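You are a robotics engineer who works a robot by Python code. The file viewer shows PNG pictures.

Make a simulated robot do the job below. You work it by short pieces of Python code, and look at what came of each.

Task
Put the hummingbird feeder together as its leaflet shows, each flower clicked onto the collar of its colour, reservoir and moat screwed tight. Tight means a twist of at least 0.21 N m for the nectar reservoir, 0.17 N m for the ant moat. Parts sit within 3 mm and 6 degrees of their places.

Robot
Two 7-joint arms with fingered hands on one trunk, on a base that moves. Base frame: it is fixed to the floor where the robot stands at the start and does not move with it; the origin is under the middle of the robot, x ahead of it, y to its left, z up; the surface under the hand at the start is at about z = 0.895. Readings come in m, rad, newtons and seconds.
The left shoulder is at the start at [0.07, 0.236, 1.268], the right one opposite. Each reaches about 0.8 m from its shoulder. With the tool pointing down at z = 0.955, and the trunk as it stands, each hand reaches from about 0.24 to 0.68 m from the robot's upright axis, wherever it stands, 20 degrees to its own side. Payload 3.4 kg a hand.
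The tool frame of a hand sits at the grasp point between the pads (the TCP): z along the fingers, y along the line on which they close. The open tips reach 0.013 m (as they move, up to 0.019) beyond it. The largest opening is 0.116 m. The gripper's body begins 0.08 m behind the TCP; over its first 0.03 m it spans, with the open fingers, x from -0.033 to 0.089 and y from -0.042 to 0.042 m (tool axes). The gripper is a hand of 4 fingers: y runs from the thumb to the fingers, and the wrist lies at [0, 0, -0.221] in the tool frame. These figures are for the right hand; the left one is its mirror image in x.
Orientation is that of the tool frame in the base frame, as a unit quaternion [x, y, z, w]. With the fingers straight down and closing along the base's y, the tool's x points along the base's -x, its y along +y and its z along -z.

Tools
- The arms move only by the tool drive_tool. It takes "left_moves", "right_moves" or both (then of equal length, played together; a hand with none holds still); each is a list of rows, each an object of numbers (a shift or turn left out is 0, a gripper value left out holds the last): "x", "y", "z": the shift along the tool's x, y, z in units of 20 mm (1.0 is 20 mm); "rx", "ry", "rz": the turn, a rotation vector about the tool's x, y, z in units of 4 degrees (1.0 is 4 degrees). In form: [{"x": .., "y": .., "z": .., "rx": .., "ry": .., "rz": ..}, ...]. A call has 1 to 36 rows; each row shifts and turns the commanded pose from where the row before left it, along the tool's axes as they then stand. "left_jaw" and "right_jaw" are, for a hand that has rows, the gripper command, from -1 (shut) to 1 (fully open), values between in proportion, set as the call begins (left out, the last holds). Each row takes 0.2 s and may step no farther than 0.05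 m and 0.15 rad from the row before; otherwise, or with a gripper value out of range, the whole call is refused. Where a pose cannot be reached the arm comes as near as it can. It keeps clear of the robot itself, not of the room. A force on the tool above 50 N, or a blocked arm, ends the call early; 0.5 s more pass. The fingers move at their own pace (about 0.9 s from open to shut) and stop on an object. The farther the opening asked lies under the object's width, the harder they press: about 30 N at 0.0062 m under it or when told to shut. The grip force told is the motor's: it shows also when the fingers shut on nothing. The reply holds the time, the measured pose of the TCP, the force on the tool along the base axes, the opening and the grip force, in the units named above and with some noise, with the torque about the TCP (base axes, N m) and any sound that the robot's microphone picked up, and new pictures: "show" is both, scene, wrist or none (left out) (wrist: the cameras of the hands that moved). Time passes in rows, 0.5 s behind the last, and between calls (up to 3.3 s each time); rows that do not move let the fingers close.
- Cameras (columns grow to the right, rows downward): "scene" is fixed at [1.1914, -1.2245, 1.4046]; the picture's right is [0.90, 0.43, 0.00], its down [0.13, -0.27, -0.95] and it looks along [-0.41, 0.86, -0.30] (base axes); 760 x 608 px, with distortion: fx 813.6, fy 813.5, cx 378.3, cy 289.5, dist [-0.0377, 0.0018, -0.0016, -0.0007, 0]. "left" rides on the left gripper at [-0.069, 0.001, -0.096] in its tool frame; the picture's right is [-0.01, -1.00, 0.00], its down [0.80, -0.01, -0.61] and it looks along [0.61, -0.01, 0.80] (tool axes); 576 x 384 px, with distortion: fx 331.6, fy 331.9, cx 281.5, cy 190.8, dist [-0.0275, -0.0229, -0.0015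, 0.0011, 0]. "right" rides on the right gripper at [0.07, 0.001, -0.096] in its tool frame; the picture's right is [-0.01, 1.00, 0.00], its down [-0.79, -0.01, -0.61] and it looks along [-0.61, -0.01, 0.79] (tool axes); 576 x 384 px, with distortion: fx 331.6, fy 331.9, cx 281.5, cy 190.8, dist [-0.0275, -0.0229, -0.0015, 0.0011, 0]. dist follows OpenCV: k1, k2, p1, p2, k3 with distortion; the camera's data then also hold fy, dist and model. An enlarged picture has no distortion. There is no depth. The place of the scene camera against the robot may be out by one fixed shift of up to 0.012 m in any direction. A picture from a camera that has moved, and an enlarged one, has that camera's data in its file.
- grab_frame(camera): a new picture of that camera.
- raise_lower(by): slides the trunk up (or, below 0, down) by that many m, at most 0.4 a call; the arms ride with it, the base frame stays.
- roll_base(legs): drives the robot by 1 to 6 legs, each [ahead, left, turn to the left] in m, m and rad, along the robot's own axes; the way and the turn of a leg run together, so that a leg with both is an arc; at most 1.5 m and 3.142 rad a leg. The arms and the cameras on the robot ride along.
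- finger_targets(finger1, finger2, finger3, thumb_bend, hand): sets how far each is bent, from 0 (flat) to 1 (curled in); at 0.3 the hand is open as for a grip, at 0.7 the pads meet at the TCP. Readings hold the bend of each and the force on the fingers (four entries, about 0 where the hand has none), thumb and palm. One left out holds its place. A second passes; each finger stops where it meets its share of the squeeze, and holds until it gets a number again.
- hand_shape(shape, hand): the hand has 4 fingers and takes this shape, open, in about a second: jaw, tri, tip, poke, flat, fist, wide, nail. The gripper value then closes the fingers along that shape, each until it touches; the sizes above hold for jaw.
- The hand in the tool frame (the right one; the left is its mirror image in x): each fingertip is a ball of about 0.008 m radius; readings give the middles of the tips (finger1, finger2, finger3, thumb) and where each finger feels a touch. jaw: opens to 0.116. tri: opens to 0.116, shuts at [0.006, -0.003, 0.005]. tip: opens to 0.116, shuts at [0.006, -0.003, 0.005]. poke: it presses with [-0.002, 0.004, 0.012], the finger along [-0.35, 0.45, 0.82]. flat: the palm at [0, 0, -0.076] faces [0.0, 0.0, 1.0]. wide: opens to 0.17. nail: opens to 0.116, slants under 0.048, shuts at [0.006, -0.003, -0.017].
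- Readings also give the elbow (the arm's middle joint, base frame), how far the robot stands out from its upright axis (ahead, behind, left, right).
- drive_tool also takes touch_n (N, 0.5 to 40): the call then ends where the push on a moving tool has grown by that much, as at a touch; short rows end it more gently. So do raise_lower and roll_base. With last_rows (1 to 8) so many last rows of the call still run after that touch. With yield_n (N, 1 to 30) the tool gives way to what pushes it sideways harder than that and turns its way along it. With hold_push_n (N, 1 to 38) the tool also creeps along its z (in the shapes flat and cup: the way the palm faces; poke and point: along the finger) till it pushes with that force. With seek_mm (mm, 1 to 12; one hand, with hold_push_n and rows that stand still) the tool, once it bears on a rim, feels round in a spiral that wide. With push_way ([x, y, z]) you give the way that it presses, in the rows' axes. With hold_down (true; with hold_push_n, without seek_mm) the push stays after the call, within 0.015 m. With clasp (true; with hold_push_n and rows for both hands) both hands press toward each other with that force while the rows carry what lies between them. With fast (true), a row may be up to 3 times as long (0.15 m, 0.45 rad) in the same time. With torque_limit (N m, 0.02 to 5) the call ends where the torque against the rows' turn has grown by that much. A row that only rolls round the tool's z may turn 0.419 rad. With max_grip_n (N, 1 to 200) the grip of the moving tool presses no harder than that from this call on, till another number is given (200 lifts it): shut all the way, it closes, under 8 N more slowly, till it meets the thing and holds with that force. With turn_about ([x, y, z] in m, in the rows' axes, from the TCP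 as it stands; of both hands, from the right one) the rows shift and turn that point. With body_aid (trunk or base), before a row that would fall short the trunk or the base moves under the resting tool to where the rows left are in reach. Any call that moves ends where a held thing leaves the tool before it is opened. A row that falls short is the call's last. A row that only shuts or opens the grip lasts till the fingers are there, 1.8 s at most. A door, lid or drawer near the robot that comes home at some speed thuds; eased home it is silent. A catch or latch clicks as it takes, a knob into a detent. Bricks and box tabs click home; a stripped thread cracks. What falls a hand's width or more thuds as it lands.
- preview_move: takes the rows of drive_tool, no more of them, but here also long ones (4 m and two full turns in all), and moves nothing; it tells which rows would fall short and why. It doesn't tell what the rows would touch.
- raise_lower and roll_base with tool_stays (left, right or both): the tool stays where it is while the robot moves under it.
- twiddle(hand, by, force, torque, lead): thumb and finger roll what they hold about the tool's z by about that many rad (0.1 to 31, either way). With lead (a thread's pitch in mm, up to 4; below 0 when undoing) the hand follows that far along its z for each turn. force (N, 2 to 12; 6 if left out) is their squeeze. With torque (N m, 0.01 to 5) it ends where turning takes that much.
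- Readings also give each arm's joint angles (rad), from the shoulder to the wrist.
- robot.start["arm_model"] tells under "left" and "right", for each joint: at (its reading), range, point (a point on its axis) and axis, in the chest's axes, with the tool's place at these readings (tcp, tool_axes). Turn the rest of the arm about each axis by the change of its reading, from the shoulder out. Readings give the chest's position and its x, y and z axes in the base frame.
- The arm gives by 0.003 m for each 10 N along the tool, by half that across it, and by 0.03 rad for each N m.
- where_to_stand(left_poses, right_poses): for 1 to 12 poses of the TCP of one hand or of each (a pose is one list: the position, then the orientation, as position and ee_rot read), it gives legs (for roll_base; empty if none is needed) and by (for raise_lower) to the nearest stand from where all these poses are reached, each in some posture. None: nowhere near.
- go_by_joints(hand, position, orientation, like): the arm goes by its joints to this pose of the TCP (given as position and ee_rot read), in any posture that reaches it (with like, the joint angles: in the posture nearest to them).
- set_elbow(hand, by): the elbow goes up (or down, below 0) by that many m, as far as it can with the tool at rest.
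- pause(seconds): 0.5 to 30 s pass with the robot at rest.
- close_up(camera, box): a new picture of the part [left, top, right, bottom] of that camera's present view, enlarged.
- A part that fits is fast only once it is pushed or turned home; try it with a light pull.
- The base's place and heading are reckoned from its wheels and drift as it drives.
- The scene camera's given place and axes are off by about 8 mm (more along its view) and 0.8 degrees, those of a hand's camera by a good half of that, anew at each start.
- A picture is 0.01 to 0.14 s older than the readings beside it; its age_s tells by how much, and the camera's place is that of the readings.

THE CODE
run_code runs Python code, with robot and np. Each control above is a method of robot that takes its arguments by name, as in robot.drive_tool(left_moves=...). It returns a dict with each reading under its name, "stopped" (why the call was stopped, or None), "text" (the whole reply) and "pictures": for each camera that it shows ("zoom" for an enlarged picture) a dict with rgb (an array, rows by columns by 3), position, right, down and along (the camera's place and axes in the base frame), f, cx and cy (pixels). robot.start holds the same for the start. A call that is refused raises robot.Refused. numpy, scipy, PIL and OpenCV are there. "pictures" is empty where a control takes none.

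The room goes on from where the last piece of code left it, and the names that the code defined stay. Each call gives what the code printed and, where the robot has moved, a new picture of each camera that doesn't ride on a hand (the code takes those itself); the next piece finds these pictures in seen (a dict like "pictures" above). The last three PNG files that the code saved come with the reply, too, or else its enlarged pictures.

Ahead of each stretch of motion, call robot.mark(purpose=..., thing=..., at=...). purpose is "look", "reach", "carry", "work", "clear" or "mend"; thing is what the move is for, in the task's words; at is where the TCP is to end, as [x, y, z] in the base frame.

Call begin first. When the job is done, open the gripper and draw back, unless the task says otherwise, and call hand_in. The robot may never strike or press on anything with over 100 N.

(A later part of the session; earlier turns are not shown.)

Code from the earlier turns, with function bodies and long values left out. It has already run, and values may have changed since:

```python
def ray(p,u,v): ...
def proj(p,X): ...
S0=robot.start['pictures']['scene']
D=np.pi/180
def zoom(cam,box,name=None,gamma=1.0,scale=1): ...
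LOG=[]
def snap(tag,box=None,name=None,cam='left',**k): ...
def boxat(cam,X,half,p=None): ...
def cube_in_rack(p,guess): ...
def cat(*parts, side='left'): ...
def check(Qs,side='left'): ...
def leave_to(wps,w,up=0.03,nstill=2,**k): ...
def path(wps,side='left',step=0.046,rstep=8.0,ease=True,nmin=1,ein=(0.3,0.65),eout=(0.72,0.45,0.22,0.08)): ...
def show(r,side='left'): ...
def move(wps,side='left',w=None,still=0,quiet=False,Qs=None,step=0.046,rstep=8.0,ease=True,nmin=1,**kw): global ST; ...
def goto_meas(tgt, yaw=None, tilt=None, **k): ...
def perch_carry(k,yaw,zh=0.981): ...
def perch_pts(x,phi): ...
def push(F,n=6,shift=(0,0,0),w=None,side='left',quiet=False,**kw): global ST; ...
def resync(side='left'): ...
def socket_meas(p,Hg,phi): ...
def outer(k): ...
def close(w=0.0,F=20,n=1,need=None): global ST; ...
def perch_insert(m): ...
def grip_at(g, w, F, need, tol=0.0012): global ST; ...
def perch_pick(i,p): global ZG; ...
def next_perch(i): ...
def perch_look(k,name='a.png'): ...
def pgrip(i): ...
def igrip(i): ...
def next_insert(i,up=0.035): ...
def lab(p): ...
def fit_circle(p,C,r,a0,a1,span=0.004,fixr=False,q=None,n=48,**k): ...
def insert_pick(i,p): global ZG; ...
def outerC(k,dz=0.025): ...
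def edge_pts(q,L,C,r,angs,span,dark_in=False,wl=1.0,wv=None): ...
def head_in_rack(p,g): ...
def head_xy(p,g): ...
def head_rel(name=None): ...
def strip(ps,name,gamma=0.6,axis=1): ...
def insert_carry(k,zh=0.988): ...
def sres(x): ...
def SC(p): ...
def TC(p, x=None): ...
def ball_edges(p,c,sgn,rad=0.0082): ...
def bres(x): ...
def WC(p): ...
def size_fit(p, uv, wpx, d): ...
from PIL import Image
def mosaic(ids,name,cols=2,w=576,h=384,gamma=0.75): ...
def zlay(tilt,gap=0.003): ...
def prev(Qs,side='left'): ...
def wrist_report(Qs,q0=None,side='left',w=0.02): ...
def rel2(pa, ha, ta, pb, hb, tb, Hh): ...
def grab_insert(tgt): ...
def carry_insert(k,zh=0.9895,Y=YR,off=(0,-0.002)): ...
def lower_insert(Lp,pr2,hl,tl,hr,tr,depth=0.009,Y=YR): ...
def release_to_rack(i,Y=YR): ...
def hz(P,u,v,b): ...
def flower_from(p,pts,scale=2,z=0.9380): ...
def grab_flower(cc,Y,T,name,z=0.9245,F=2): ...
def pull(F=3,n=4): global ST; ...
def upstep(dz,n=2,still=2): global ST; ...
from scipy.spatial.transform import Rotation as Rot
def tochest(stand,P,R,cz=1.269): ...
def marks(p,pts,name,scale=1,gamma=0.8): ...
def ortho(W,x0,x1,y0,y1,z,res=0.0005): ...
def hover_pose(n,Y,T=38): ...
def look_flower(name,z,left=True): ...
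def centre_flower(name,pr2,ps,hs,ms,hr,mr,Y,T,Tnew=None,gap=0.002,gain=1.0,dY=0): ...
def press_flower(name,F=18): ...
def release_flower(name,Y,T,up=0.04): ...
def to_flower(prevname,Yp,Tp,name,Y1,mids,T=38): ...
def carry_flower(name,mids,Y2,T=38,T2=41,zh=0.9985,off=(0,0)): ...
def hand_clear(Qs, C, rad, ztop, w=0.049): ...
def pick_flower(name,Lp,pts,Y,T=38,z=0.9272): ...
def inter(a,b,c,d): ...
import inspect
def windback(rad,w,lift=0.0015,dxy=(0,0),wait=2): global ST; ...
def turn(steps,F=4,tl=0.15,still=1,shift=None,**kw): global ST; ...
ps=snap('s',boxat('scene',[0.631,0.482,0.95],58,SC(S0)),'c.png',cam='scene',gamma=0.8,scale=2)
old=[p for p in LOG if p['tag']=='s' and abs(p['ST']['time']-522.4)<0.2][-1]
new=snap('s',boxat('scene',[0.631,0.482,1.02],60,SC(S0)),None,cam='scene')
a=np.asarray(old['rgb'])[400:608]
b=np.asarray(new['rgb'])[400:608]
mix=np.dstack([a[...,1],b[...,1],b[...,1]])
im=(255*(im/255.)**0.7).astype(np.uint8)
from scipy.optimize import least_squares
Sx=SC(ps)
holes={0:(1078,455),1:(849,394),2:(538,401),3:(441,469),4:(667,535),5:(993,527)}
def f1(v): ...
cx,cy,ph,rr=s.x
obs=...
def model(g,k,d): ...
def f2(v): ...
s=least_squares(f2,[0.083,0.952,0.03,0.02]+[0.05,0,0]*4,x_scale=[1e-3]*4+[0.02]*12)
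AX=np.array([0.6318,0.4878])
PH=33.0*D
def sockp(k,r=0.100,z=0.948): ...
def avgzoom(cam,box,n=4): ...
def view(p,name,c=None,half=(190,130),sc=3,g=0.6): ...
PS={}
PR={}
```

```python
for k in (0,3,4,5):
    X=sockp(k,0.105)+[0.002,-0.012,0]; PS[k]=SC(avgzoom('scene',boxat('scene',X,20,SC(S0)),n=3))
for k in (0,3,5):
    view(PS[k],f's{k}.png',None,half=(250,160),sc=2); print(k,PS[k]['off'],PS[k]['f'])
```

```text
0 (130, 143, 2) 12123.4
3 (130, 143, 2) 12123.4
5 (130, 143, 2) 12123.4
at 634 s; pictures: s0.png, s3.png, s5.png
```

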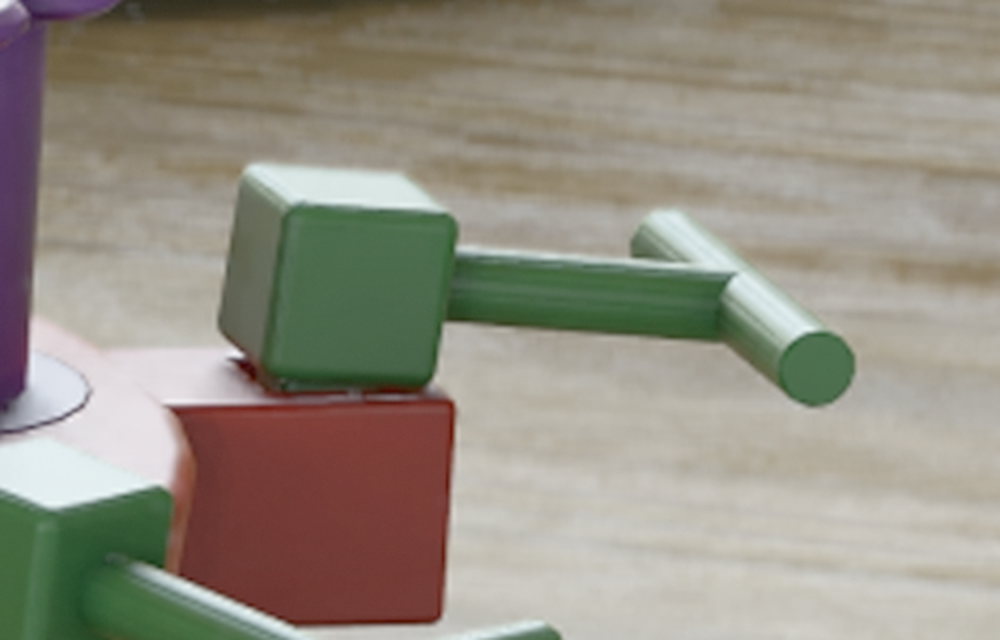

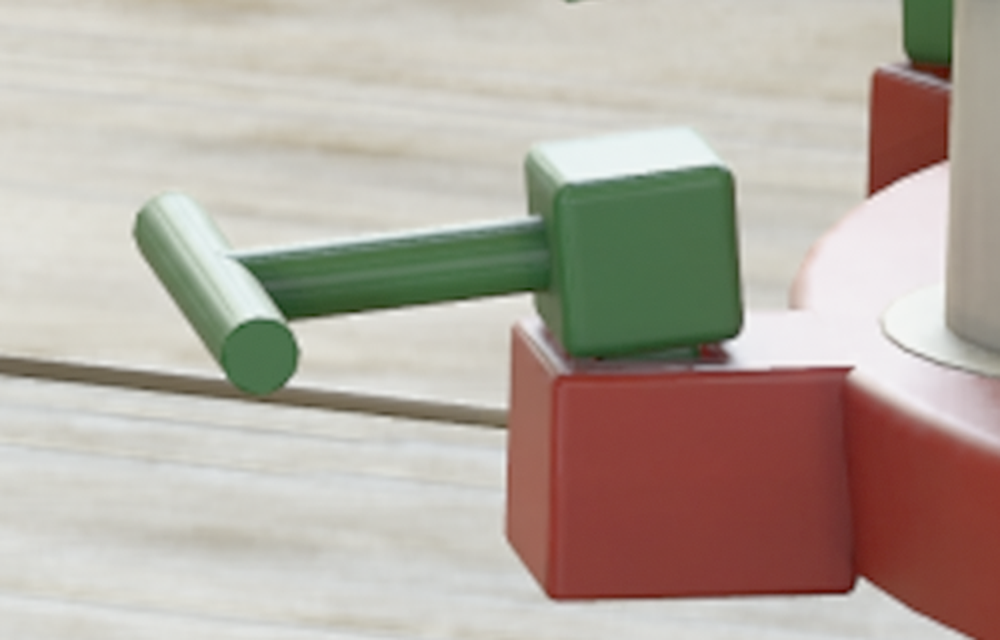

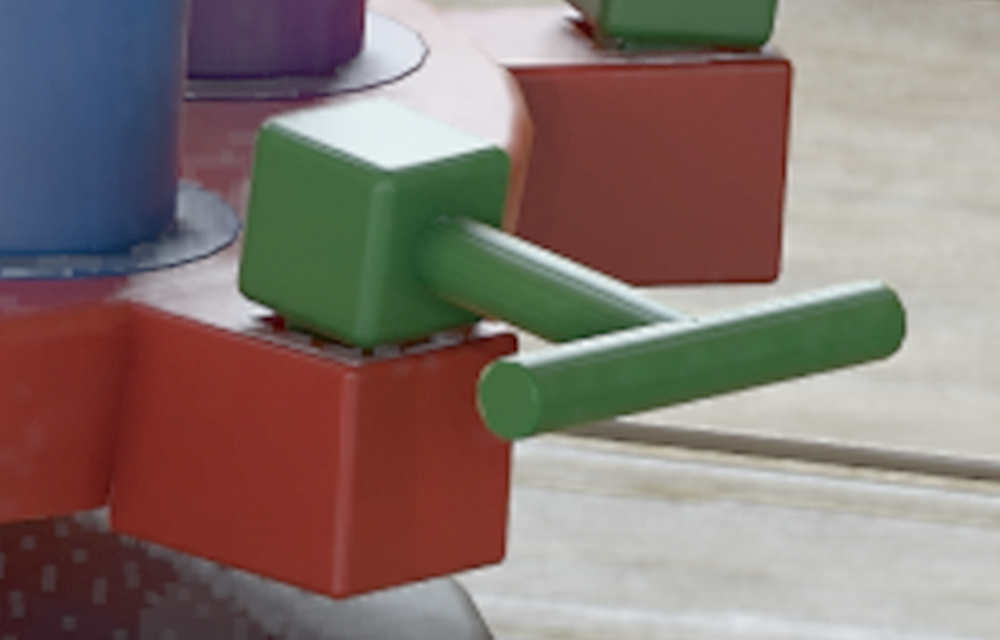

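```python
from scipy.ndimage import map_coordinates, gaussian_filter
def edge(p,a,b,half=4.0,n=40):
    x0,y0,sc=p['off']; A=(np.array(a,float)+0.5)/sc-0.5+[x0,y0]; B=(np.array(b,float)+0.5)/sc-0.5+[x0,y0]
    img=np.asarray(p['rgb'],float); t=(B-A)/np.linalg.norm(B-A); nn=np.array([-t[1],t[0]]); ss=np.arange(-half,half+0.01,0.25)
    for it in range(2):
        pts=[]
        for u in np.linspace(0,1,n):
            c=A+u*(B-A); X=c+ss[:,None]*nn
            pr_=np.stack([map_coordinates(img[...,ch],[X[:,1],X[:,0]],order=1) for ch in range(3)],1)
            g=np.linalg.norm(np.gradient(gaussian_filter(pr_,(2,0),mode='nearest'),axis=0),axis=1); w=np.clip(g-0.5*g.max(),0,None)
            pts.append((u,(w*ss).sum()/w.sum()))
        pts=np.array(pts); co=np.polyfit(pts[:,0],pts[:,1],1); res=pts[:,1]-np.polyval(co,pts[:,0]); ok=np.abs(res)<2.5*res.std()+1e-3; co=np.polyfit(pts[ok,0],pts[ok,1],1)
        A,B=A+co[1]*nn,B+(co[0]+co[1])*nn
    N=np.cross(ray(p,*A)[1],ray(p,*B)[1]); N/=np.linalg.norm(N)
    return N,np.degrees(np.arctan2((B-A)[1],(B-A)[0])),res[ok].std(),np.linalg.norm(B-A)
EL={0:[('P','x',(465,322),(710,339)),('P','x',(310,203),(435,211)),('P','z',(238,190),(220,315)),('P','z',(448,320),(438,370)),('P','y',(725,342),(783,393)),('P','y',(690,220),(825,333)),
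       ('S','z',(454,415),(442,610)),('S','x',(290,624),(430,623)),('S','x',(190,406),(440,400))],
    3:[('P','x',(305,316),(525,293)),('P','x',(580,182),(715,167)),('P','z',(737,185),(743,325)),('P','y',(140,247),(228,375)),('P','z',(527,165),(529,210)),
       ('S','z',(511,340),(506,530)),('S','x',(570,600),(840,593)),('S','x',(580,374),(840,367)),('S','y',(512,548),(545,593))],
    5:[('P','y',(545,432),(880,360)),('P','z',(257,140),(239,280)),('P','x',(280,127),(370,167)),('P','x',(480,315),(545,341)),('P','x',(250,300),(345,343)),('P','y',(400,170),(485,150)),
       ('S','y',(360,595),(495,565)),('S','z',(511,450),(505,550)),('S','x',(125,535),(325,594)),('S','x',(150,310),(335,364))]}
AXV={'x':[1,0,0],'y':[0,1,0],'z':[0,0,1]}
LN={}
for k,L in EL.items():
    LN[k]=[]
    for who,ax,a,b in L:
        N,ang,sd,ln=edge(PS[k],a,b); LN[k].append((who,ax,N,ln,sd))
        e=np.degrees(np.arcsin(N@Rot.from_euler('z',PH+k*np.pi/3).apply(AXV[ax])))
        print(k,who,ax,'ang',round(ang,2),'sd',round(sd,2),'len',round(ln),'dev from nominal',round(e,2))
```

```text
0 P x ang 4.34 sd 0.22 len 123 dev from nominal -5.92
0 P x ang 3.51 sd 0.32 len 63 dev from nominal -5.08
0 P z ang 99.21 sd 0.22 len 63 dev from nominal 5.79
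0 P z ang 99.02 sd 0.29 len 26 dev from nominal 5.44
0 P y ang 39.35 sd 0.11 len 39 dev from nominal -0.34
0 P y ang 39.67 sd 0.42 len 88 dev from nominal -0.06
0 S z ang 93.63 sd 0.21 len 98 dev from nominal 0.28
0 S x ang -1.58 sd 0.19 len 70 dev from nominal -0.24
0 S x ang -2.61 sd 0.54 len 125 dev from nominal 0.82
3 P x ang -6.73 sd 0.21 len 111 dev from nominal -4.9
3 P x ang -7.45 sd 0.27 len 68 dev from nominal -5.64
3 P z ang 86.13 sd 0.21 len 70 dev from nominal -5.21
3 P y ang 55.07 sd 0.09 len 78 dev from nominal 0.23
3 P z ang 84.08 sd 0.14 len 23 dev from nominal -7.04
3 S z ang 91.8 sd 0.21 len 95 dev from nominal 0.42
3 S x ang -1.4 sd 0.22 len 135 dev from nominal 0.42
3 S x ang -1.96 sd 0.73 len 130 dev from nominal -0.19
3 S y ang 53.84 sd 0.06 len 28 dev from nominal 0.33
5 P y ang -12.27 sd 0.44 len 171 dev from nominal -0.61
5 P z ang 98.06 sd 0.27 len 71 dev from nominal 4.89
5 P x ang 21.94 sd 0.14 len 49 dev from nominal -4.28
5 P x ang 16.42 sd 0.37 len 35 dev from nominal 0.08
5 P x ang 26.8 sd 0.95 len 52 dev from nominal -7.59
5 P y ang -12.84 sd 0.19 len 44 dev from nominal 0.19
5 S y ang -12.73 sd 0.22 len 69 dev from nominal -0.44
5 S z ang 93.36 sd 0.22 len 50 dev from nominal 0.2
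5 S x ang 17.4 sd 0.18 len 104 dev from nominal -0.1
5 S x ang 15.87 sd 0.58 len 96 dev from nominal 0.63
at 634 s; pictures: none, as the robot has not moved
```

```python
import linecache
keys=[k for k in linecache.cache if k.startswith('code')]
keys.sort(key=lambda s:int(s[4:]))
print(len(keys),keys[:3],keys[-3:])
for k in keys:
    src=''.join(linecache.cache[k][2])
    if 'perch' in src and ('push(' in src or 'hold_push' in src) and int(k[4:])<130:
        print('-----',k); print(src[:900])
print([(i,p['tag'],round(p['ST']['time'])) for i,p in enumerate(LOG)][:140])
```

```text
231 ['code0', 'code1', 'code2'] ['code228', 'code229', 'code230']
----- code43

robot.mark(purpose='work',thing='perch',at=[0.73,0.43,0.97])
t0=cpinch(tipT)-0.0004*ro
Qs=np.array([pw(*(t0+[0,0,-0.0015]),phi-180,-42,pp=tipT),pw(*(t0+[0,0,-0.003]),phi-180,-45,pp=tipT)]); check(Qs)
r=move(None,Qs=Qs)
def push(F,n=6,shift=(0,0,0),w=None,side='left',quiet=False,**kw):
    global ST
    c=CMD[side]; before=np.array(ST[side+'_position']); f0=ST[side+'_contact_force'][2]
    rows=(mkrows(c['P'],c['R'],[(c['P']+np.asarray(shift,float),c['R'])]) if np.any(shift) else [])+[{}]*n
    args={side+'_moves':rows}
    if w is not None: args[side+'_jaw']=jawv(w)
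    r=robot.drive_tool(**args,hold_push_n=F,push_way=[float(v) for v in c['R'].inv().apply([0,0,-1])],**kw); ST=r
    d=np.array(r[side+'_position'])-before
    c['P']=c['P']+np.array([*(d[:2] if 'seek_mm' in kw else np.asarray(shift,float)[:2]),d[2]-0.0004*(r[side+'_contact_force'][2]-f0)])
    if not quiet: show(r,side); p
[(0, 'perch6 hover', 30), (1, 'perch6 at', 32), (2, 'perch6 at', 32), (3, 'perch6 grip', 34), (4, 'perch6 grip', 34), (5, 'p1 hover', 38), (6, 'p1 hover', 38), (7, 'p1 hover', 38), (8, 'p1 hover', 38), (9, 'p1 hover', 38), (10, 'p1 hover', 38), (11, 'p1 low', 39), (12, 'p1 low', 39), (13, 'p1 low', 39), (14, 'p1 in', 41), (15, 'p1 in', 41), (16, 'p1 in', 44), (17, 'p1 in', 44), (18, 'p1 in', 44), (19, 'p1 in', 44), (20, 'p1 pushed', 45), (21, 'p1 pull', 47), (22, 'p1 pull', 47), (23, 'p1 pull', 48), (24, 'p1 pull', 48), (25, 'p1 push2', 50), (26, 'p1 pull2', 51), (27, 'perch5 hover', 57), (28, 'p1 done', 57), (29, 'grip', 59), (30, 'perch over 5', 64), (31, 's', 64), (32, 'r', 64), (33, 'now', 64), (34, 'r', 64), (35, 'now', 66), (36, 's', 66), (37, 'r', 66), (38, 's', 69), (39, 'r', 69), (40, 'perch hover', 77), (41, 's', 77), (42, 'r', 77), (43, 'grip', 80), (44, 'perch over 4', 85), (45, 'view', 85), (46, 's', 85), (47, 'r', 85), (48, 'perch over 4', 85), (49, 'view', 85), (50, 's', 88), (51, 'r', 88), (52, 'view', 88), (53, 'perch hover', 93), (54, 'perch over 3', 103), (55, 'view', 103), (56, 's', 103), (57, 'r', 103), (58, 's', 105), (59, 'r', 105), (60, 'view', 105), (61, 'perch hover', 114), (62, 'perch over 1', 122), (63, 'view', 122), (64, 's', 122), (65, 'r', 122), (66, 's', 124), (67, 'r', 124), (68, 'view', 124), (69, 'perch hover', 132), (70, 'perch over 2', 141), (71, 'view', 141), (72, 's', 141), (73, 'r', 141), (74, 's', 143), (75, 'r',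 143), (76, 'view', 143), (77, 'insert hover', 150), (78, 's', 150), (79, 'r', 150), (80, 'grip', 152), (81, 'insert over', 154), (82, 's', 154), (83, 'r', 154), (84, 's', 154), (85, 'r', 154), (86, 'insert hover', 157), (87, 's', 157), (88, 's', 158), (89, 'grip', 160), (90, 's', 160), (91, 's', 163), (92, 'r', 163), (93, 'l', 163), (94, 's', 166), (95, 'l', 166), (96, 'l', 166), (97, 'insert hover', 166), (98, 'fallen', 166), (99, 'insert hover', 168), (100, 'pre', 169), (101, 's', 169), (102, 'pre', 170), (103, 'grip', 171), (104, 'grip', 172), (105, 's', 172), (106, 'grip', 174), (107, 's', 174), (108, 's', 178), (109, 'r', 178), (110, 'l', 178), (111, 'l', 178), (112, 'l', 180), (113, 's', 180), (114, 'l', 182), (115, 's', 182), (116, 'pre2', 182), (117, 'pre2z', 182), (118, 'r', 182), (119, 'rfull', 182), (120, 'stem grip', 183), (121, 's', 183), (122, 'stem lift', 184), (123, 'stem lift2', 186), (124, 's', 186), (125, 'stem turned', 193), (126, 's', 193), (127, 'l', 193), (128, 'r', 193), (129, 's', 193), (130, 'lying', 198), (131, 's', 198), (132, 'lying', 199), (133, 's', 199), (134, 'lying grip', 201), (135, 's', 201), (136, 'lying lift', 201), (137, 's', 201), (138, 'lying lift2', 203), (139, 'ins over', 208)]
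at 634 s; pictures: none, as the robot has not moved
```

```python
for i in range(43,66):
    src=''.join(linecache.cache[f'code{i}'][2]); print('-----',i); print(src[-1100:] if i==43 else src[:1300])
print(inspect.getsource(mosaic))
mosaic([20,22,24,25,26,28,31,38,46,50,56,58],'m1.png')
mosaic([39,47,51,57,59,64,66,72,74,82,84,91],'m2.png')
```

```text
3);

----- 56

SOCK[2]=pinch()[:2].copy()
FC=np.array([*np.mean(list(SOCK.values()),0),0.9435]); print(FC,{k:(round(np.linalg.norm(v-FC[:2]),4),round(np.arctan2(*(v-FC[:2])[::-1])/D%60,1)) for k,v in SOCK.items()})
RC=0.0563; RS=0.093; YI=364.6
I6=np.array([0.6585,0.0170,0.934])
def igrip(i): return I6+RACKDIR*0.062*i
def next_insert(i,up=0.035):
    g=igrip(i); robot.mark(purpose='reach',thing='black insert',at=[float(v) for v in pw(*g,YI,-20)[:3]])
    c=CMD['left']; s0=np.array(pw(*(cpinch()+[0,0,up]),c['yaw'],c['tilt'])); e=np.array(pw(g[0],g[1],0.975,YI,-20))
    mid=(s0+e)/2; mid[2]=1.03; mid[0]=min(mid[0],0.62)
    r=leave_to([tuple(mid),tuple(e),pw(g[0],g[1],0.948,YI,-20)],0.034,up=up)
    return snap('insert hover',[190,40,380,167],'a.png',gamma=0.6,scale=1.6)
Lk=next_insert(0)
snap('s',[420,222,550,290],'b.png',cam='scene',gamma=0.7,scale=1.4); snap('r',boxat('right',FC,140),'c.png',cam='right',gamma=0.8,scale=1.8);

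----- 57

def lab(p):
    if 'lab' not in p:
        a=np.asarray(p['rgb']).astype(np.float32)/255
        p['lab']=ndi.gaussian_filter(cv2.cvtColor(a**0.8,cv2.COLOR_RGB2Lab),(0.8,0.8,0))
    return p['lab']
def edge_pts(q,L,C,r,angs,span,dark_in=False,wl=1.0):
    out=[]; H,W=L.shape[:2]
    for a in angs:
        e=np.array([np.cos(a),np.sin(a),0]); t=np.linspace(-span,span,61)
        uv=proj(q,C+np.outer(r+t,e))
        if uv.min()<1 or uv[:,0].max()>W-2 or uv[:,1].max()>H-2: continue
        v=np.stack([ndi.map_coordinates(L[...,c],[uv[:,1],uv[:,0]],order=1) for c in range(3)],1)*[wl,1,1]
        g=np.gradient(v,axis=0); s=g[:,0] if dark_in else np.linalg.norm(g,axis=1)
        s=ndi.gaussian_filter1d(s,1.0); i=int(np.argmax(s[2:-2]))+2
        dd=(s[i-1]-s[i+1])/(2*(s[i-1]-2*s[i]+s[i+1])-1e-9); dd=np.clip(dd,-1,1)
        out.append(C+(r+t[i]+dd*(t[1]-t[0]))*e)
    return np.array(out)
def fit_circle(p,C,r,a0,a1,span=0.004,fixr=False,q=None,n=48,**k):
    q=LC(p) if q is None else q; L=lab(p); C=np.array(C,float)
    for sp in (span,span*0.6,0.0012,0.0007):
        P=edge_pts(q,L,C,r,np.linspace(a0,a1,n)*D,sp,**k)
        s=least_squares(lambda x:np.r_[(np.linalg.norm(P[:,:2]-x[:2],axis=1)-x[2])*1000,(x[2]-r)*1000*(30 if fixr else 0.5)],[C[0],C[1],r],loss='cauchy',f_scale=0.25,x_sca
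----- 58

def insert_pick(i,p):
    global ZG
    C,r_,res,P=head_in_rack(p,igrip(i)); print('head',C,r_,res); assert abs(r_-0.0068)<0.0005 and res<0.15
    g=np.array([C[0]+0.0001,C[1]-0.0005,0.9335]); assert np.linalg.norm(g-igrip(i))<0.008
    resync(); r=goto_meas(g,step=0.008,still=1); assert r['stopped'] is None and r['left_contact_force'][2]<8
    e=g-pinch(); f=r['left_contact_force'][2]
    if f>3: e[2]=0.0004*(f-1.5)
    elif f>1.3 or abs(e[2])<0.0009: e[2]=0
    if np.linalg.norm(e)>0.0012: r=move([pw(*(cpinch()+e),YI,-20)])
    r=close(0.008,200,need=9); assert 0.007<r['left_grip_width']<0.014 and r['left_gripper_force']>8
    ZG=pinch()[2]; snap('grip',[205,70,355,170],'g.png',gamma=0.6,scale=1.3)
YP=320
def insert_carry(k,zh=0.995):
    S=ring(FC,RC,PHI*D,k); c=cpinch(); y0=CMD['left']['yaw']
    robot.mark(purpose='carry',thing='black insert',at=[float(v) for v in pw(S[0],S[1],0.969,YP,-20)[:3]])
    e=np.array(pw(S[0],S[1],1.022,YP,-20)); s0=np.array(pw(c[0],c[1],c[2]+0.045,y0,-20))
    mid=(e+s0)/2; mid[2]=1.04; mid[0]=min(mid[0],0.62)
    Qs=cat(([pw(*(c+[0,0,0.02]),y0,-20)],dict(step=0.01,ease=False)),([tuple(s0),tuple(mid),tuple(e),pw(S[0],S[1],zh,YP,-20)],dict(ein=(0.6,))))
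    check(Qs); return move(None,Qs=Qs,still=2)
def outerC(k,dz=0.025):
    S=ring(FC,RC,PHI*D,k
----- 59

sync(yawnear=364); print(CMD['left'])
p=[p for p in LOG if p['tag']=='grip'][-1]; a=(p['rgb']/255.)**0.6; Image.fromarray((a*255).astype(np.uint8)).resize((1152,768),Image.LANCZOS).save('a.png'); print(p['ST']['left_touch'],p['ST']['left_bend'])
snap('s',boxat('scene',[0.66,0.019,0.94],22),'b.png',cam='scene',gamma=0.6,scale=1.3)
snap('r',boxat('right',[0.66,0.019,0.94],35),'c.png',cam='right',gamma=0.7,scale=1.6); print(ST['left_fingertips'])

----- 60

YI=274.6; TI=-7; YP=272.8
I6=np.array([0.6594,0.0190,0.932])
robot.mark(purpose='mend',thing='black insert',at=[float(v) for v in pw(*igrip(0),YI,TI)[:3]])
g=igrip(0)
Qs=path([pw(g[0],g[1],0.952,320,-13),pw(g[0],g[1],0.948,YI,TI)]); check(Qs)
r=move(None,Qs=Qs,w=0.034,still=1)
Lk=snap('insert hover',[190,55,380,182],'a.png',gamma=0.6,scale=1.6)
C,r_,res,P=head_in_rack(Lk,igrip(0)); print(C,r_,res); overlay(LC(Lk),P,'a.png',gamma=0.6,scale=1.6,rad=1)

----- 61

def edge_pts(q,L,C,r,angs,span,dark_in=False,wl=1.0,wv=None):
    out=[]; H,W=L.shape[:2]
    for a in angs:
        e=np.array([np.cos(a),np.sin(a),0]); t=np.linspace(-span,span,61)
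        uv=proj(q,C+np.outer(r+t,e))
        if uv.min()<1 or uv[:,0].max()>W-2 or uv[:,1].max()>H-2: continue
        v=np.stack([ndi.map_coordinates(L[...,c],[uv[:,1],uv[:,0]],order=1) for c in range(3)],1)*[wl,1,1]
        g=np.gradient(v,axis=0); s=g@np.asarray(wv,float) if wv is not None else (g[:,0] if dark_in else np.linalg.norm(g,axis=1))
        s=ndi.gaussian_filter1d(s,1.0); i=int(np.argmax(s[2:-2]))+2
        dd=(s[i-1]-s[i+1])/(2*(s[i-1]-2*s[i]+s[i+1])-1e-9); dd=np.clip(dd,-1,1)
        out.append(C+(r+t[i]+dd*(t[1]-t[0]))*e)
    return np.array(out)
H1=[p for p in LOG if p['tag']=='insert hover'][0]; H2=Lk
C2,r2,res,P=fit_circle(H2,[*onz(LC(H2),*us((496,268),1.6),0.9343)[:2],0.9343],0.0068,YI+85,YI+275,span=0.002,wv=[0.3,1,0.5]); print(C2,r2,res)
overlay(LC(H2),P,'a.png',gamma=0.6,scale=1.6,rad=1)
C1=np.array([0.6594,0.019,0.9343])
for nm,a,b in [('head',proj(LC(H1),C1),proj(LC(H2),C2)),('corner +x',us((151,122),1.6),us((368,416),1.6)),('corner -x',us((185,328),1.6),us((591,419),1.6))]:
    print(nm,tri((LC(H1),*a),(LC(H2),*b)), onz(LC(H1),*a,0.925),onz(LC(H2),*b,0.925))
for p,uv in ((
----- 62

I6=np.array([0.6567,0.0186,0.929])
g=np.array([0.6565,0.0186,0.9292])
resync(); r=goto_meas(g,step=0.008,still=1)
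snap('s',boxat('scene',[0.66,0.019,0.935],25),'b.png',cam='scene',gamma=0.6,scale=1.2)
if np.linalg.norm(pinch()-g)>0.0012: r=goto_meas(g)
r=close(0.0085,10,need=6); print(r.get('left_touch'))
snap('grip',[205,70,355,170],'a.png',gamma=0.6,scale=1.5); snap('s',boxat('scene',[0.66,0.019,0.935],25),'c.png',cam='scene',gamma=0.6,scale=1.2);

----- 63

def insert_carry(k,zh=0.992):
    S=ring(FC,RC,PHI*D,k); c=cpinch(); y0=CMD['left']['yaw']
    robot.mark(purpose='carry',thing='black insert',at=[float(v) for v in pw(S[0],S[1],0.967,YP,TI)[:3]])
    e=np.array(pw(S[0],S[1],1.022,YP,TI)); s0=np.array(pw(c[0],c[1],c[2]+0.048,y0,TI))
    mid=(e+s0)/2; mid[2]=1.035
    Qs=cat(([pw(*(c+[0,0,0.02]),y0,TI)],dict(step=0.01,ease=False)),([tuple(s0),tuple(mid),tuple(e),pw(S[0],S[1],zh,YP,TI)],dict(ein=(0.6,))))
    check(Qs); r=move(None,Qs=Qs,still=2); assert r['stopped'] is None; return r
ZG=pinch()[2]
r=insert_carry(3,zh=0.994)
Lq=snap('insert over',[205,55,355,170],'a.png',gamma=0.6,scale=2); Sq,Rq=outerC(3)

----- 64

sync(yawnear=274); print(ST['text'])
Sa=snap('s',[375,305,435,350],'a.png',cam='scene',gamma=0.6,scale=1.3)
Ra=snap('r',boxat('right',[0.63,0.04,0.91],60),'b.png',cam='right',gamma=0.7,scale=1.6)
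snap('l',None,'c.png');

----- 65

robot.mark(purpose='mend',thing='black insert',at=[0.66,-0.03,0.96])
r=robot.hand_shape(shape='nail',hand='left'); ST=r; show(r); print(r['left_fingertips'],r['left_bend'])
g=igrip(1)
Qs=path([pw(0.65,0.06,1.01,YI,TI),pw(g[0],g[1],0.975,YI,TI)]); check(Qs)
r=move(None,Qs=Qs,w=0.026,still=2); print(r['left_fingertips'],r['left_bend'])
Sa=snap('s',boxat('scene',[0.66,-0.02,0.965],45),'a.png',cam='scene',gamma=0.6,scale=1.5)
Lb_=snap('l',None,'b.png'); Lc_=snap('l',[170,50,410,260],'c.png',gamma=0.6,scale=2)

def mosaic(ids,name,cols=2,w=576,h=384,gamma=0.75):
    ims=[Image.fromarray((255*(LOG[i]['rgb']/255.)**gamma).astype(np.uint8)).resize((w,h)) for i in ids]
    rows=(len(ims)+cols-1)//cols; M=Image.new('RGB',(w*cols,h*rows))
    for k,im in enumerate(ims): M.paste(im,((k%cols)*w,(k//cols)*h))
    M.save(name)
at 634 s; pictures: none, as the robot has not moved
```

```python
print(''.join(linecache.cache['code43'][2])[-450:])
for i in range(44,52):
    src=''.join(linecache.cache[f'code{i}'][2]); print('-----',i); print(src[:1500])
mosaic([20,22,24,25,26,28,31,38,46,50,56,58],'m1.png',cols=3,w=506,h=380)
mosaic([39,47,51,57,59,64,66,72,74,82,84,91],'m2.png',cols=3,w=506,h=380);
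```

```text
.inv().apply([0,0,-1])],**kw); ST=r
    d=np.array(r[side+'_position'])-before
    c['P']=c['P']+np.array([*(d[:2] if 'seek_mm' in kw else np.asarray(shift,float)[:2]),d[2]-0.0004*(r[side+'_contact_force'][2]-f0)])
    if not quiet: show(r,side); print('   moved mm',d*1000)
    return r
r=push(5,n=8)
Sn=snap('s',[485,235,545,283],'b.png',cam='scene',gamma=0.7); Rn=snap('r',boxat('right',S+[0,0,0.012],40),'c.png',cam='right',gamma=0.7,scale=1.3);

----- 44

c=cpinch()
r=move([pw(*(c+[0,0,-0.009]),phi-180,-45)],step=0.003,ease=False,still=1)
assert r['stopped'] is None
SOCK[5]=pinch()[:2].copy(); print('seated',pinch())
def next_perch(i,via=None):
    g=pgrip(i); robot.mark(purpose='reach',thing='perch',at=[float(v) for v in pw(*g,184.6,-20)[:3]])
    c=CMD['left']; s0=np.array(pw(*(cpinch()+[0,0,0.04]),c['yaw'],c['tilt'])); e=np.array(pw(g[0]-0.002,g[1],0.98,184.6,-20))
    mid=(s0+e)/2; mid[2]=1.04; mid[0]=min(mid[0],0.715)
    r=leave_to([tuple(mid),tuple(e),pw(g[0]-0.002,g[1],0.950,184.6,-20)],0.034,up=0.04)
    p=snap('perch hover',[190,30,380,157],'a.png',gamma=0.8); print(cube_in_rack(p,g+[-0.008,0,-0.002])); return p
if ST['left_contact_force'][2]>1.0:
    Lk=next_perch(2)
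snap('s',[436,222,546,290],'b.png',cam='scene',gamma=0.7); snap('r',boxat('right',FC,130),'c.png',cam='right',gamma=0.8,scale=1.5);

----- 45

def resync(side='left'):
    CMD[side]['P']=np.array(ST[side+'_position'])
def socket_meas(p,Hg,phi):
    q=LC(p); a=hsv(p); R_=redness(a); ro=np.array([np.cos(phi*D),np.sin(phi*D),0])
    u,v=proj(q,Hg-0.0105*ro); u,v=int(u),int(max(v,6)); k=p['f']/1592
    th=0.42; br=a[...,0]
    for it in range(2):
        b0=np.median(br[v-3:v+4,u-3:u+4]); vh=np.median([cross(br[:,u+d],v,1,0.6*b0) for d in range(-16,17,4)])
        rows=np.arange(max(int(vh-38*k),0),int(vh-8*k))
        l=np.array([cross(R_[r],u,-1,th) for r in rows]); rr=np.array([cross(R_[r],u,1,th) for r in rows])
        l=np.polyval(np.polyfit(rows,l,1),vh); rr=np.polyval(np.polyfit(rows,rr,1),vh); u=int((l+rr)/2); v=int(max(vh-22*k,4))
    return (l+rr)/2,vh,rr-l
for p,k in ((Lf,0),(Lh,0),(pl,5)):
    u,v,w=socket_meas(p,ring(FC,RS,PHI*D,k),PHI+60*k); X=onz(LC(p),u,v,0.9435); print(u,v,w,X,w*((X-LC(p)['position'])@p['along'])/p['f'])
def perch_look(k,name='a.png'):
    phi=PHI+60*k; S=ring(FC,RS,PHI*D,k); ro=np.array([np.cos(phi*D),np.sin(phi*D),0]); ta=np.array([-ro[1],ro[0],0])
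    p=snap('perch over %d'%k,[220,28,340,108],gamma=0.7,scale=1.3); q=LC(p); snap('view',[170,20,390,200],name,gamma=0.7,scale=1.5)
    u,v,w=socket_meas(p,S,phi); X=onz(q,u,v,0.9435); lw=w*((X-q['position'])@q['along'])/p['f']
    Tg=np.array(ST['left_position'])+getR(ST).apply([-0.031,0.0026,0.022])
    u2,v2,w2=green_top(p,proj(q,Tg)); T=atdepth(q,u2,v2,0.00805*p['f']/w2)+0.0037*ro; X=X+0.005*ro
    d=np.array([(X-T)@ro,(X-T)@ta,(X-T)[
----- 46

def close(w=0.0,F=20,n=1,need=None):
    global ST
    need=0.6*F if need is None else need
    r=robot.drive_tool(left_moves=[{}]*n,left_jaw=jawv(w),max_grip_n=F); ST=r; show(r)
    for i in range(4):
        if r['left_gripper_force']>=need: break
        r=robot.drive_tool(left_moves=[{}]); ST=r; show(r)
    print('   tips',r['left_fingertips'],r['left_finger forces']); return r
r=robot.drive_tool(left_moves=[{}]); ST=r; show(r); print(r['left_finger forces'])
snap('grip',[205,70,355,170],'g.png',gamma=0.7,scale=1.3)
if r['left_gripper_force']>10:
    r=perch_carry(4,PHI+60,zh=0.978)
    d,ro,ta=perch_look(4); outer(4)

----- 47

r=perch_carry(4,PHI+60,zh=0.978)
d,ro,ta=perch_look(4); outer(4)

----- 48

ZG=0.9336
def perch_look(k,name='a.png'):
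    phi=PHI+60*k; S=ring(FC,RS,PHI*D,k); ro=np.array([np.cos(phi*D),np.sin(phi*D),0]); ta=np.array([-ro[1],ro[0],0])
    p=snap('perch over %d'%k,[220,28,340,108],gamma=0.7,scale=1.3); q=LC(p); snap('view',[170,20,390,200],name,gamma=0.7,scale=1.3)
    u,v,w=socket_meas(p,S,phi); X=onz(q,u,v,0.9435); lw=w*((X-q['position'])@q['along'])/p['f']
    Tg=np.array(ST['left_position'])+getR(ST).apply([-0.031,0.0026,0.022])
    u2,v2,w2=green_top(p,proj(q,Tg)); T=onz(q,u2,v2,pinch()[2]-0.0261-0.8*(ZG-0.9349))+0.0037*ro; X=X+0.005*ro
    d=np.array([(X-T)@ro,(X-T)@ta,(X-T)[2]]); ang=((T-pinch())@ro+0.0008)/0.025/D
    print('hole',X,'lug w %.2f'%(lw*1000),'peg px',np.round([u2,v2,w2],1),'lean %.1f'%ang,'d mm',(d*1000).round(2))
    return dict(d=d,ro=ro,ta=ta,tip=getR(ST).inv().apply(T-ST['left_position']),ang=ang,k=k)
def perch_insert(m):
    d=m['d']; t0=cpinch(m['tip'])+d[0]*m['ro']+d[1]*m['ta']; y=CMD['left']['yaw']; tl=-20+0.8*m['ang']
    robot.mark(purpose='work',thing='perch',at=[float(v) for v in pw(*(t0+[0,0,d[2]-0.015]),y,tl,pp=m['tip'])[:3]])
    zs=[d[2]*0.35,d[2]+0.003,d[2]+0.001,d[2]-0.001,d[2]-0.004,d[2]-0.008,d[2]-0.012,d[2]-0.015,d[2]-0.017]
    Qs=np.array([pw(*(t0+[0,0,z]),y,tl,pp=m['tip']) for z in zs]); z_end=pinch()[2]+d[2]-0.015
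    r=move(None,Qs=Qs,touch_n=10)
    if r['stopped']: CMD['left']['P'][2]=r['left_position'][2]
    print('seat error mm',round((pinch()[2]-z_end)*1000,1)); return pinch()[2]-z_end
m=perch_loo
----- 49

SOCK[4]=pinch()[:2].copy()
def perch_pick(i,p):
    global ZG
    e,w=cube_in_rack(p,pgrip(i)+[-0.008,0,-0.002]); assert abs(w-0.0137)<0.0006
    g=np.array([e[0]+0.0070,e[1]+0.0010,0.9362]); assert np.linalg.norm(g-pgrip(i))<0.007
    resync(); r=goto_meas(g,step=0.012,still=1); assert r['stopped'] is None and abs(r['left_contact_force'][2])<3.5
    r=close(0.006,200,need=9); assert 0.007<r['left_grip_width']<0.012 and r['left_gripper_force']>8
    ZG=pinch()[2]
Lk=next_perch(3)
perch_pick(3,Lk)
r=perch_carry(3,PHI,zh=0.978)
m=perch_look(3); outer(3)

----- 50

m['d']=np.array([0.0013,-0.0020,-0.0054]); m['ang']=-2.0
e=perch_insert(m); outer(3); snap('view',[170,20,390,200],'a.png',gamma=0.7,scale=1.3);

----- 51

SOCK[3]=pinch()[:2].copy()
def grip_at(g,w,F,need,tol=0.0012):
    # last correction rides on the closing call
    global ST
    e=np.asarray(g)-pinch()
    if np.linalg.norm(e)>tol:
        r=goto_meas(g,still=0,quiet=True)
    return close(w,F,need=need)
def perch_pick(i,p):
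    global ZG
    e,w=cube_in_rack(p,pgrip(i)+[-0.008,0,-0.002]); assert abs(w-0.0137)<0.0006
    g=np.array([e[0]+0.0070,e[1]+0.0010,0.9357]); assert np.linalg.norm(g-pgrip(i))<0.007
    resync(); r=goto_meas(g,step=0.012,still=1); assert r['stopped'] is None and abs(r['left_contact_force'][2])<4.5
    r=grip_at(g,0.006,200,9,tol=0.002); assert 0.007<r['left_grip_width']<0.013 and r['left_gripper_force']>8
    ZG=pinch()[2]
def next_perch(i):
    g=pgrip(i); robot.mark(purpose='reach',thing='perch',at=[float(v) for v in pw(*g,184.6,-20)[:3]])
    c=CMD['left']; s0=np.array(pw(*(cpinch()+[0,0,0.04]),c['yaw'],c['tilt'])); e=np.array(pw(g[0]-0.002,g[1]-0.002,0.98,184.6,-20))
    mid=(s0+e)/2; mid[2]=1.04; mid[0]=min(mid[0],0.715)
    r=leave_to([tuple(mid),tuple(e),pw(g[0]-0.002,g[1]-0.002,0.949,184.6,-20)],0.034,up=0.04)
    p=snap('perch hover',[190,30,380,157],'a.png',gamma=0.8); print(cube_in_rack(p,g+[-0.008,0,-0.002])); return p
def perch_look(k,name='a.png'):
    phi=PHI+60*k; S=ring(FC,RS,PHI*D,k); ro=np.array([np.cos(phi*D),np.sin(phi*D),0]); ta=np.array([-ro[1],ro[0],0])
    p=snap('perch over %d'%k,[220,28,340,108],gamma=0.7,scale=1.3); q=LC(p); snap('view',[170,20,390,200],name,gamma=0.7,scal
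at 634 s; pictures: m1.png, m2.png
```

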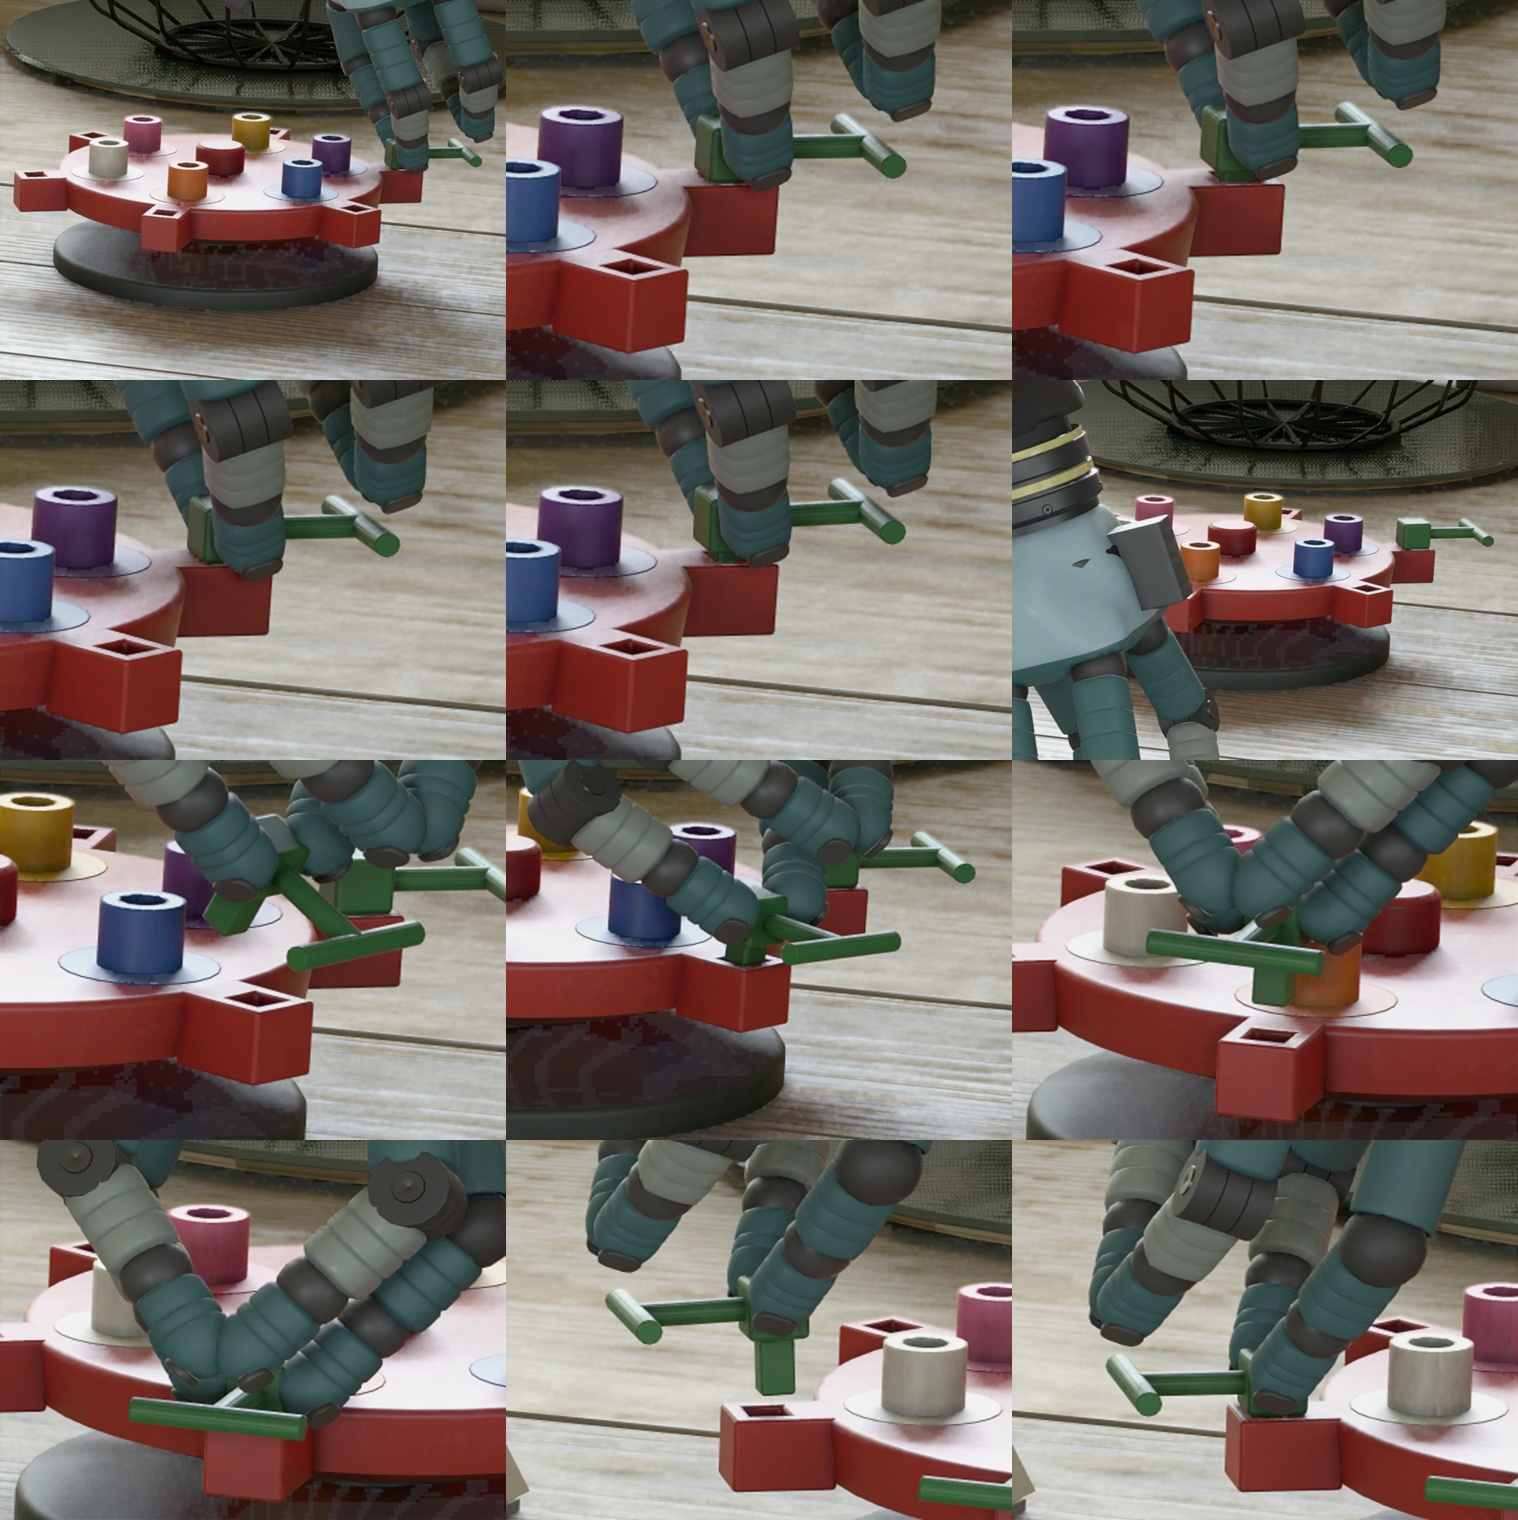

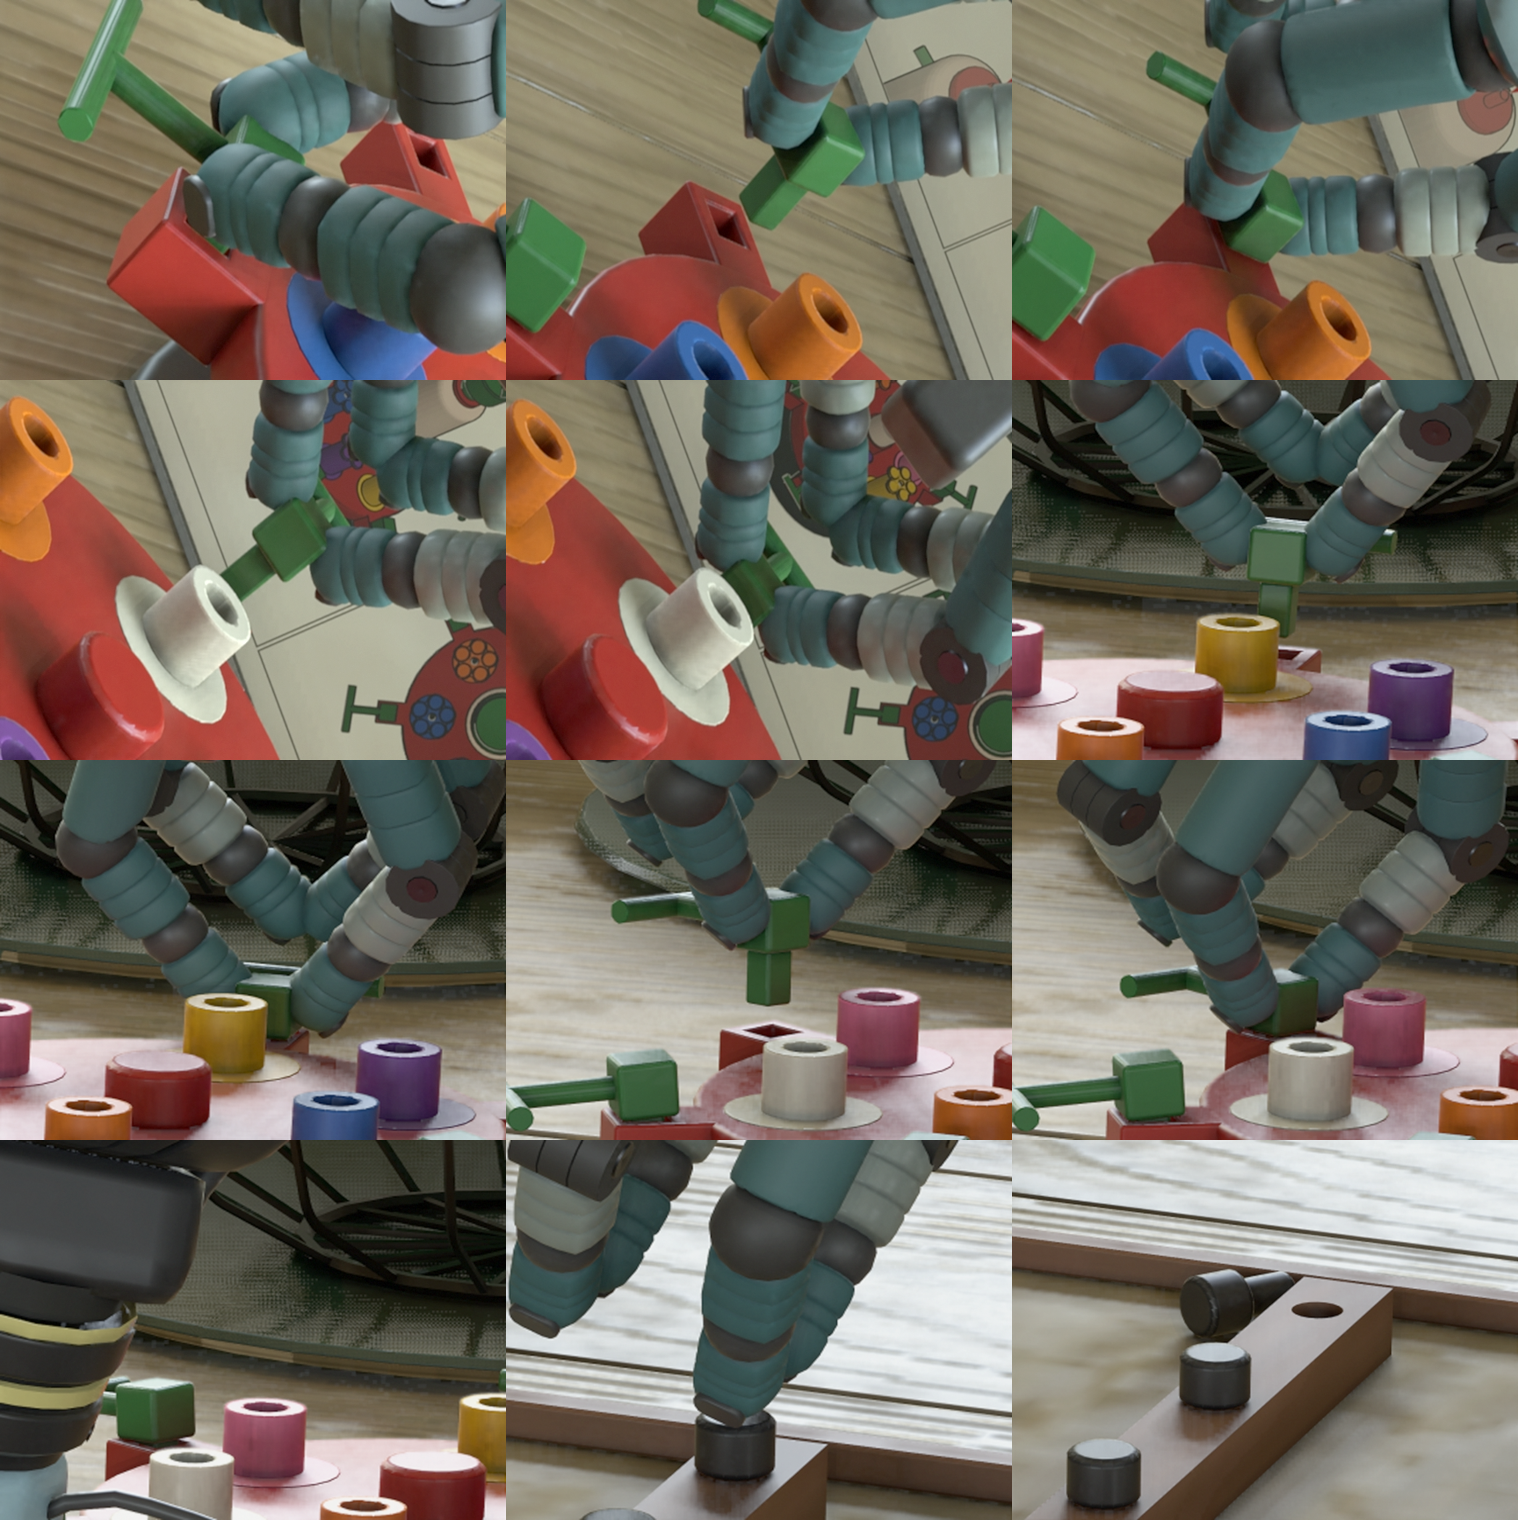

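```python
for k in (0,1,4,5,2):
    PR[k]=avgzoom('right',boxat('right',sockp(k,0.108),26),n=3)
ims=[view(PR[k],'t.png',None,half=(288,192),sc=2) for k in (0,5,4,1)]
ims[0].save('r0.png'); ims[3].save('r1.png'); ims[2].save('r4.png')
```

```text
at 634 s; pictures: r0.png, r1.png, r4.png
```

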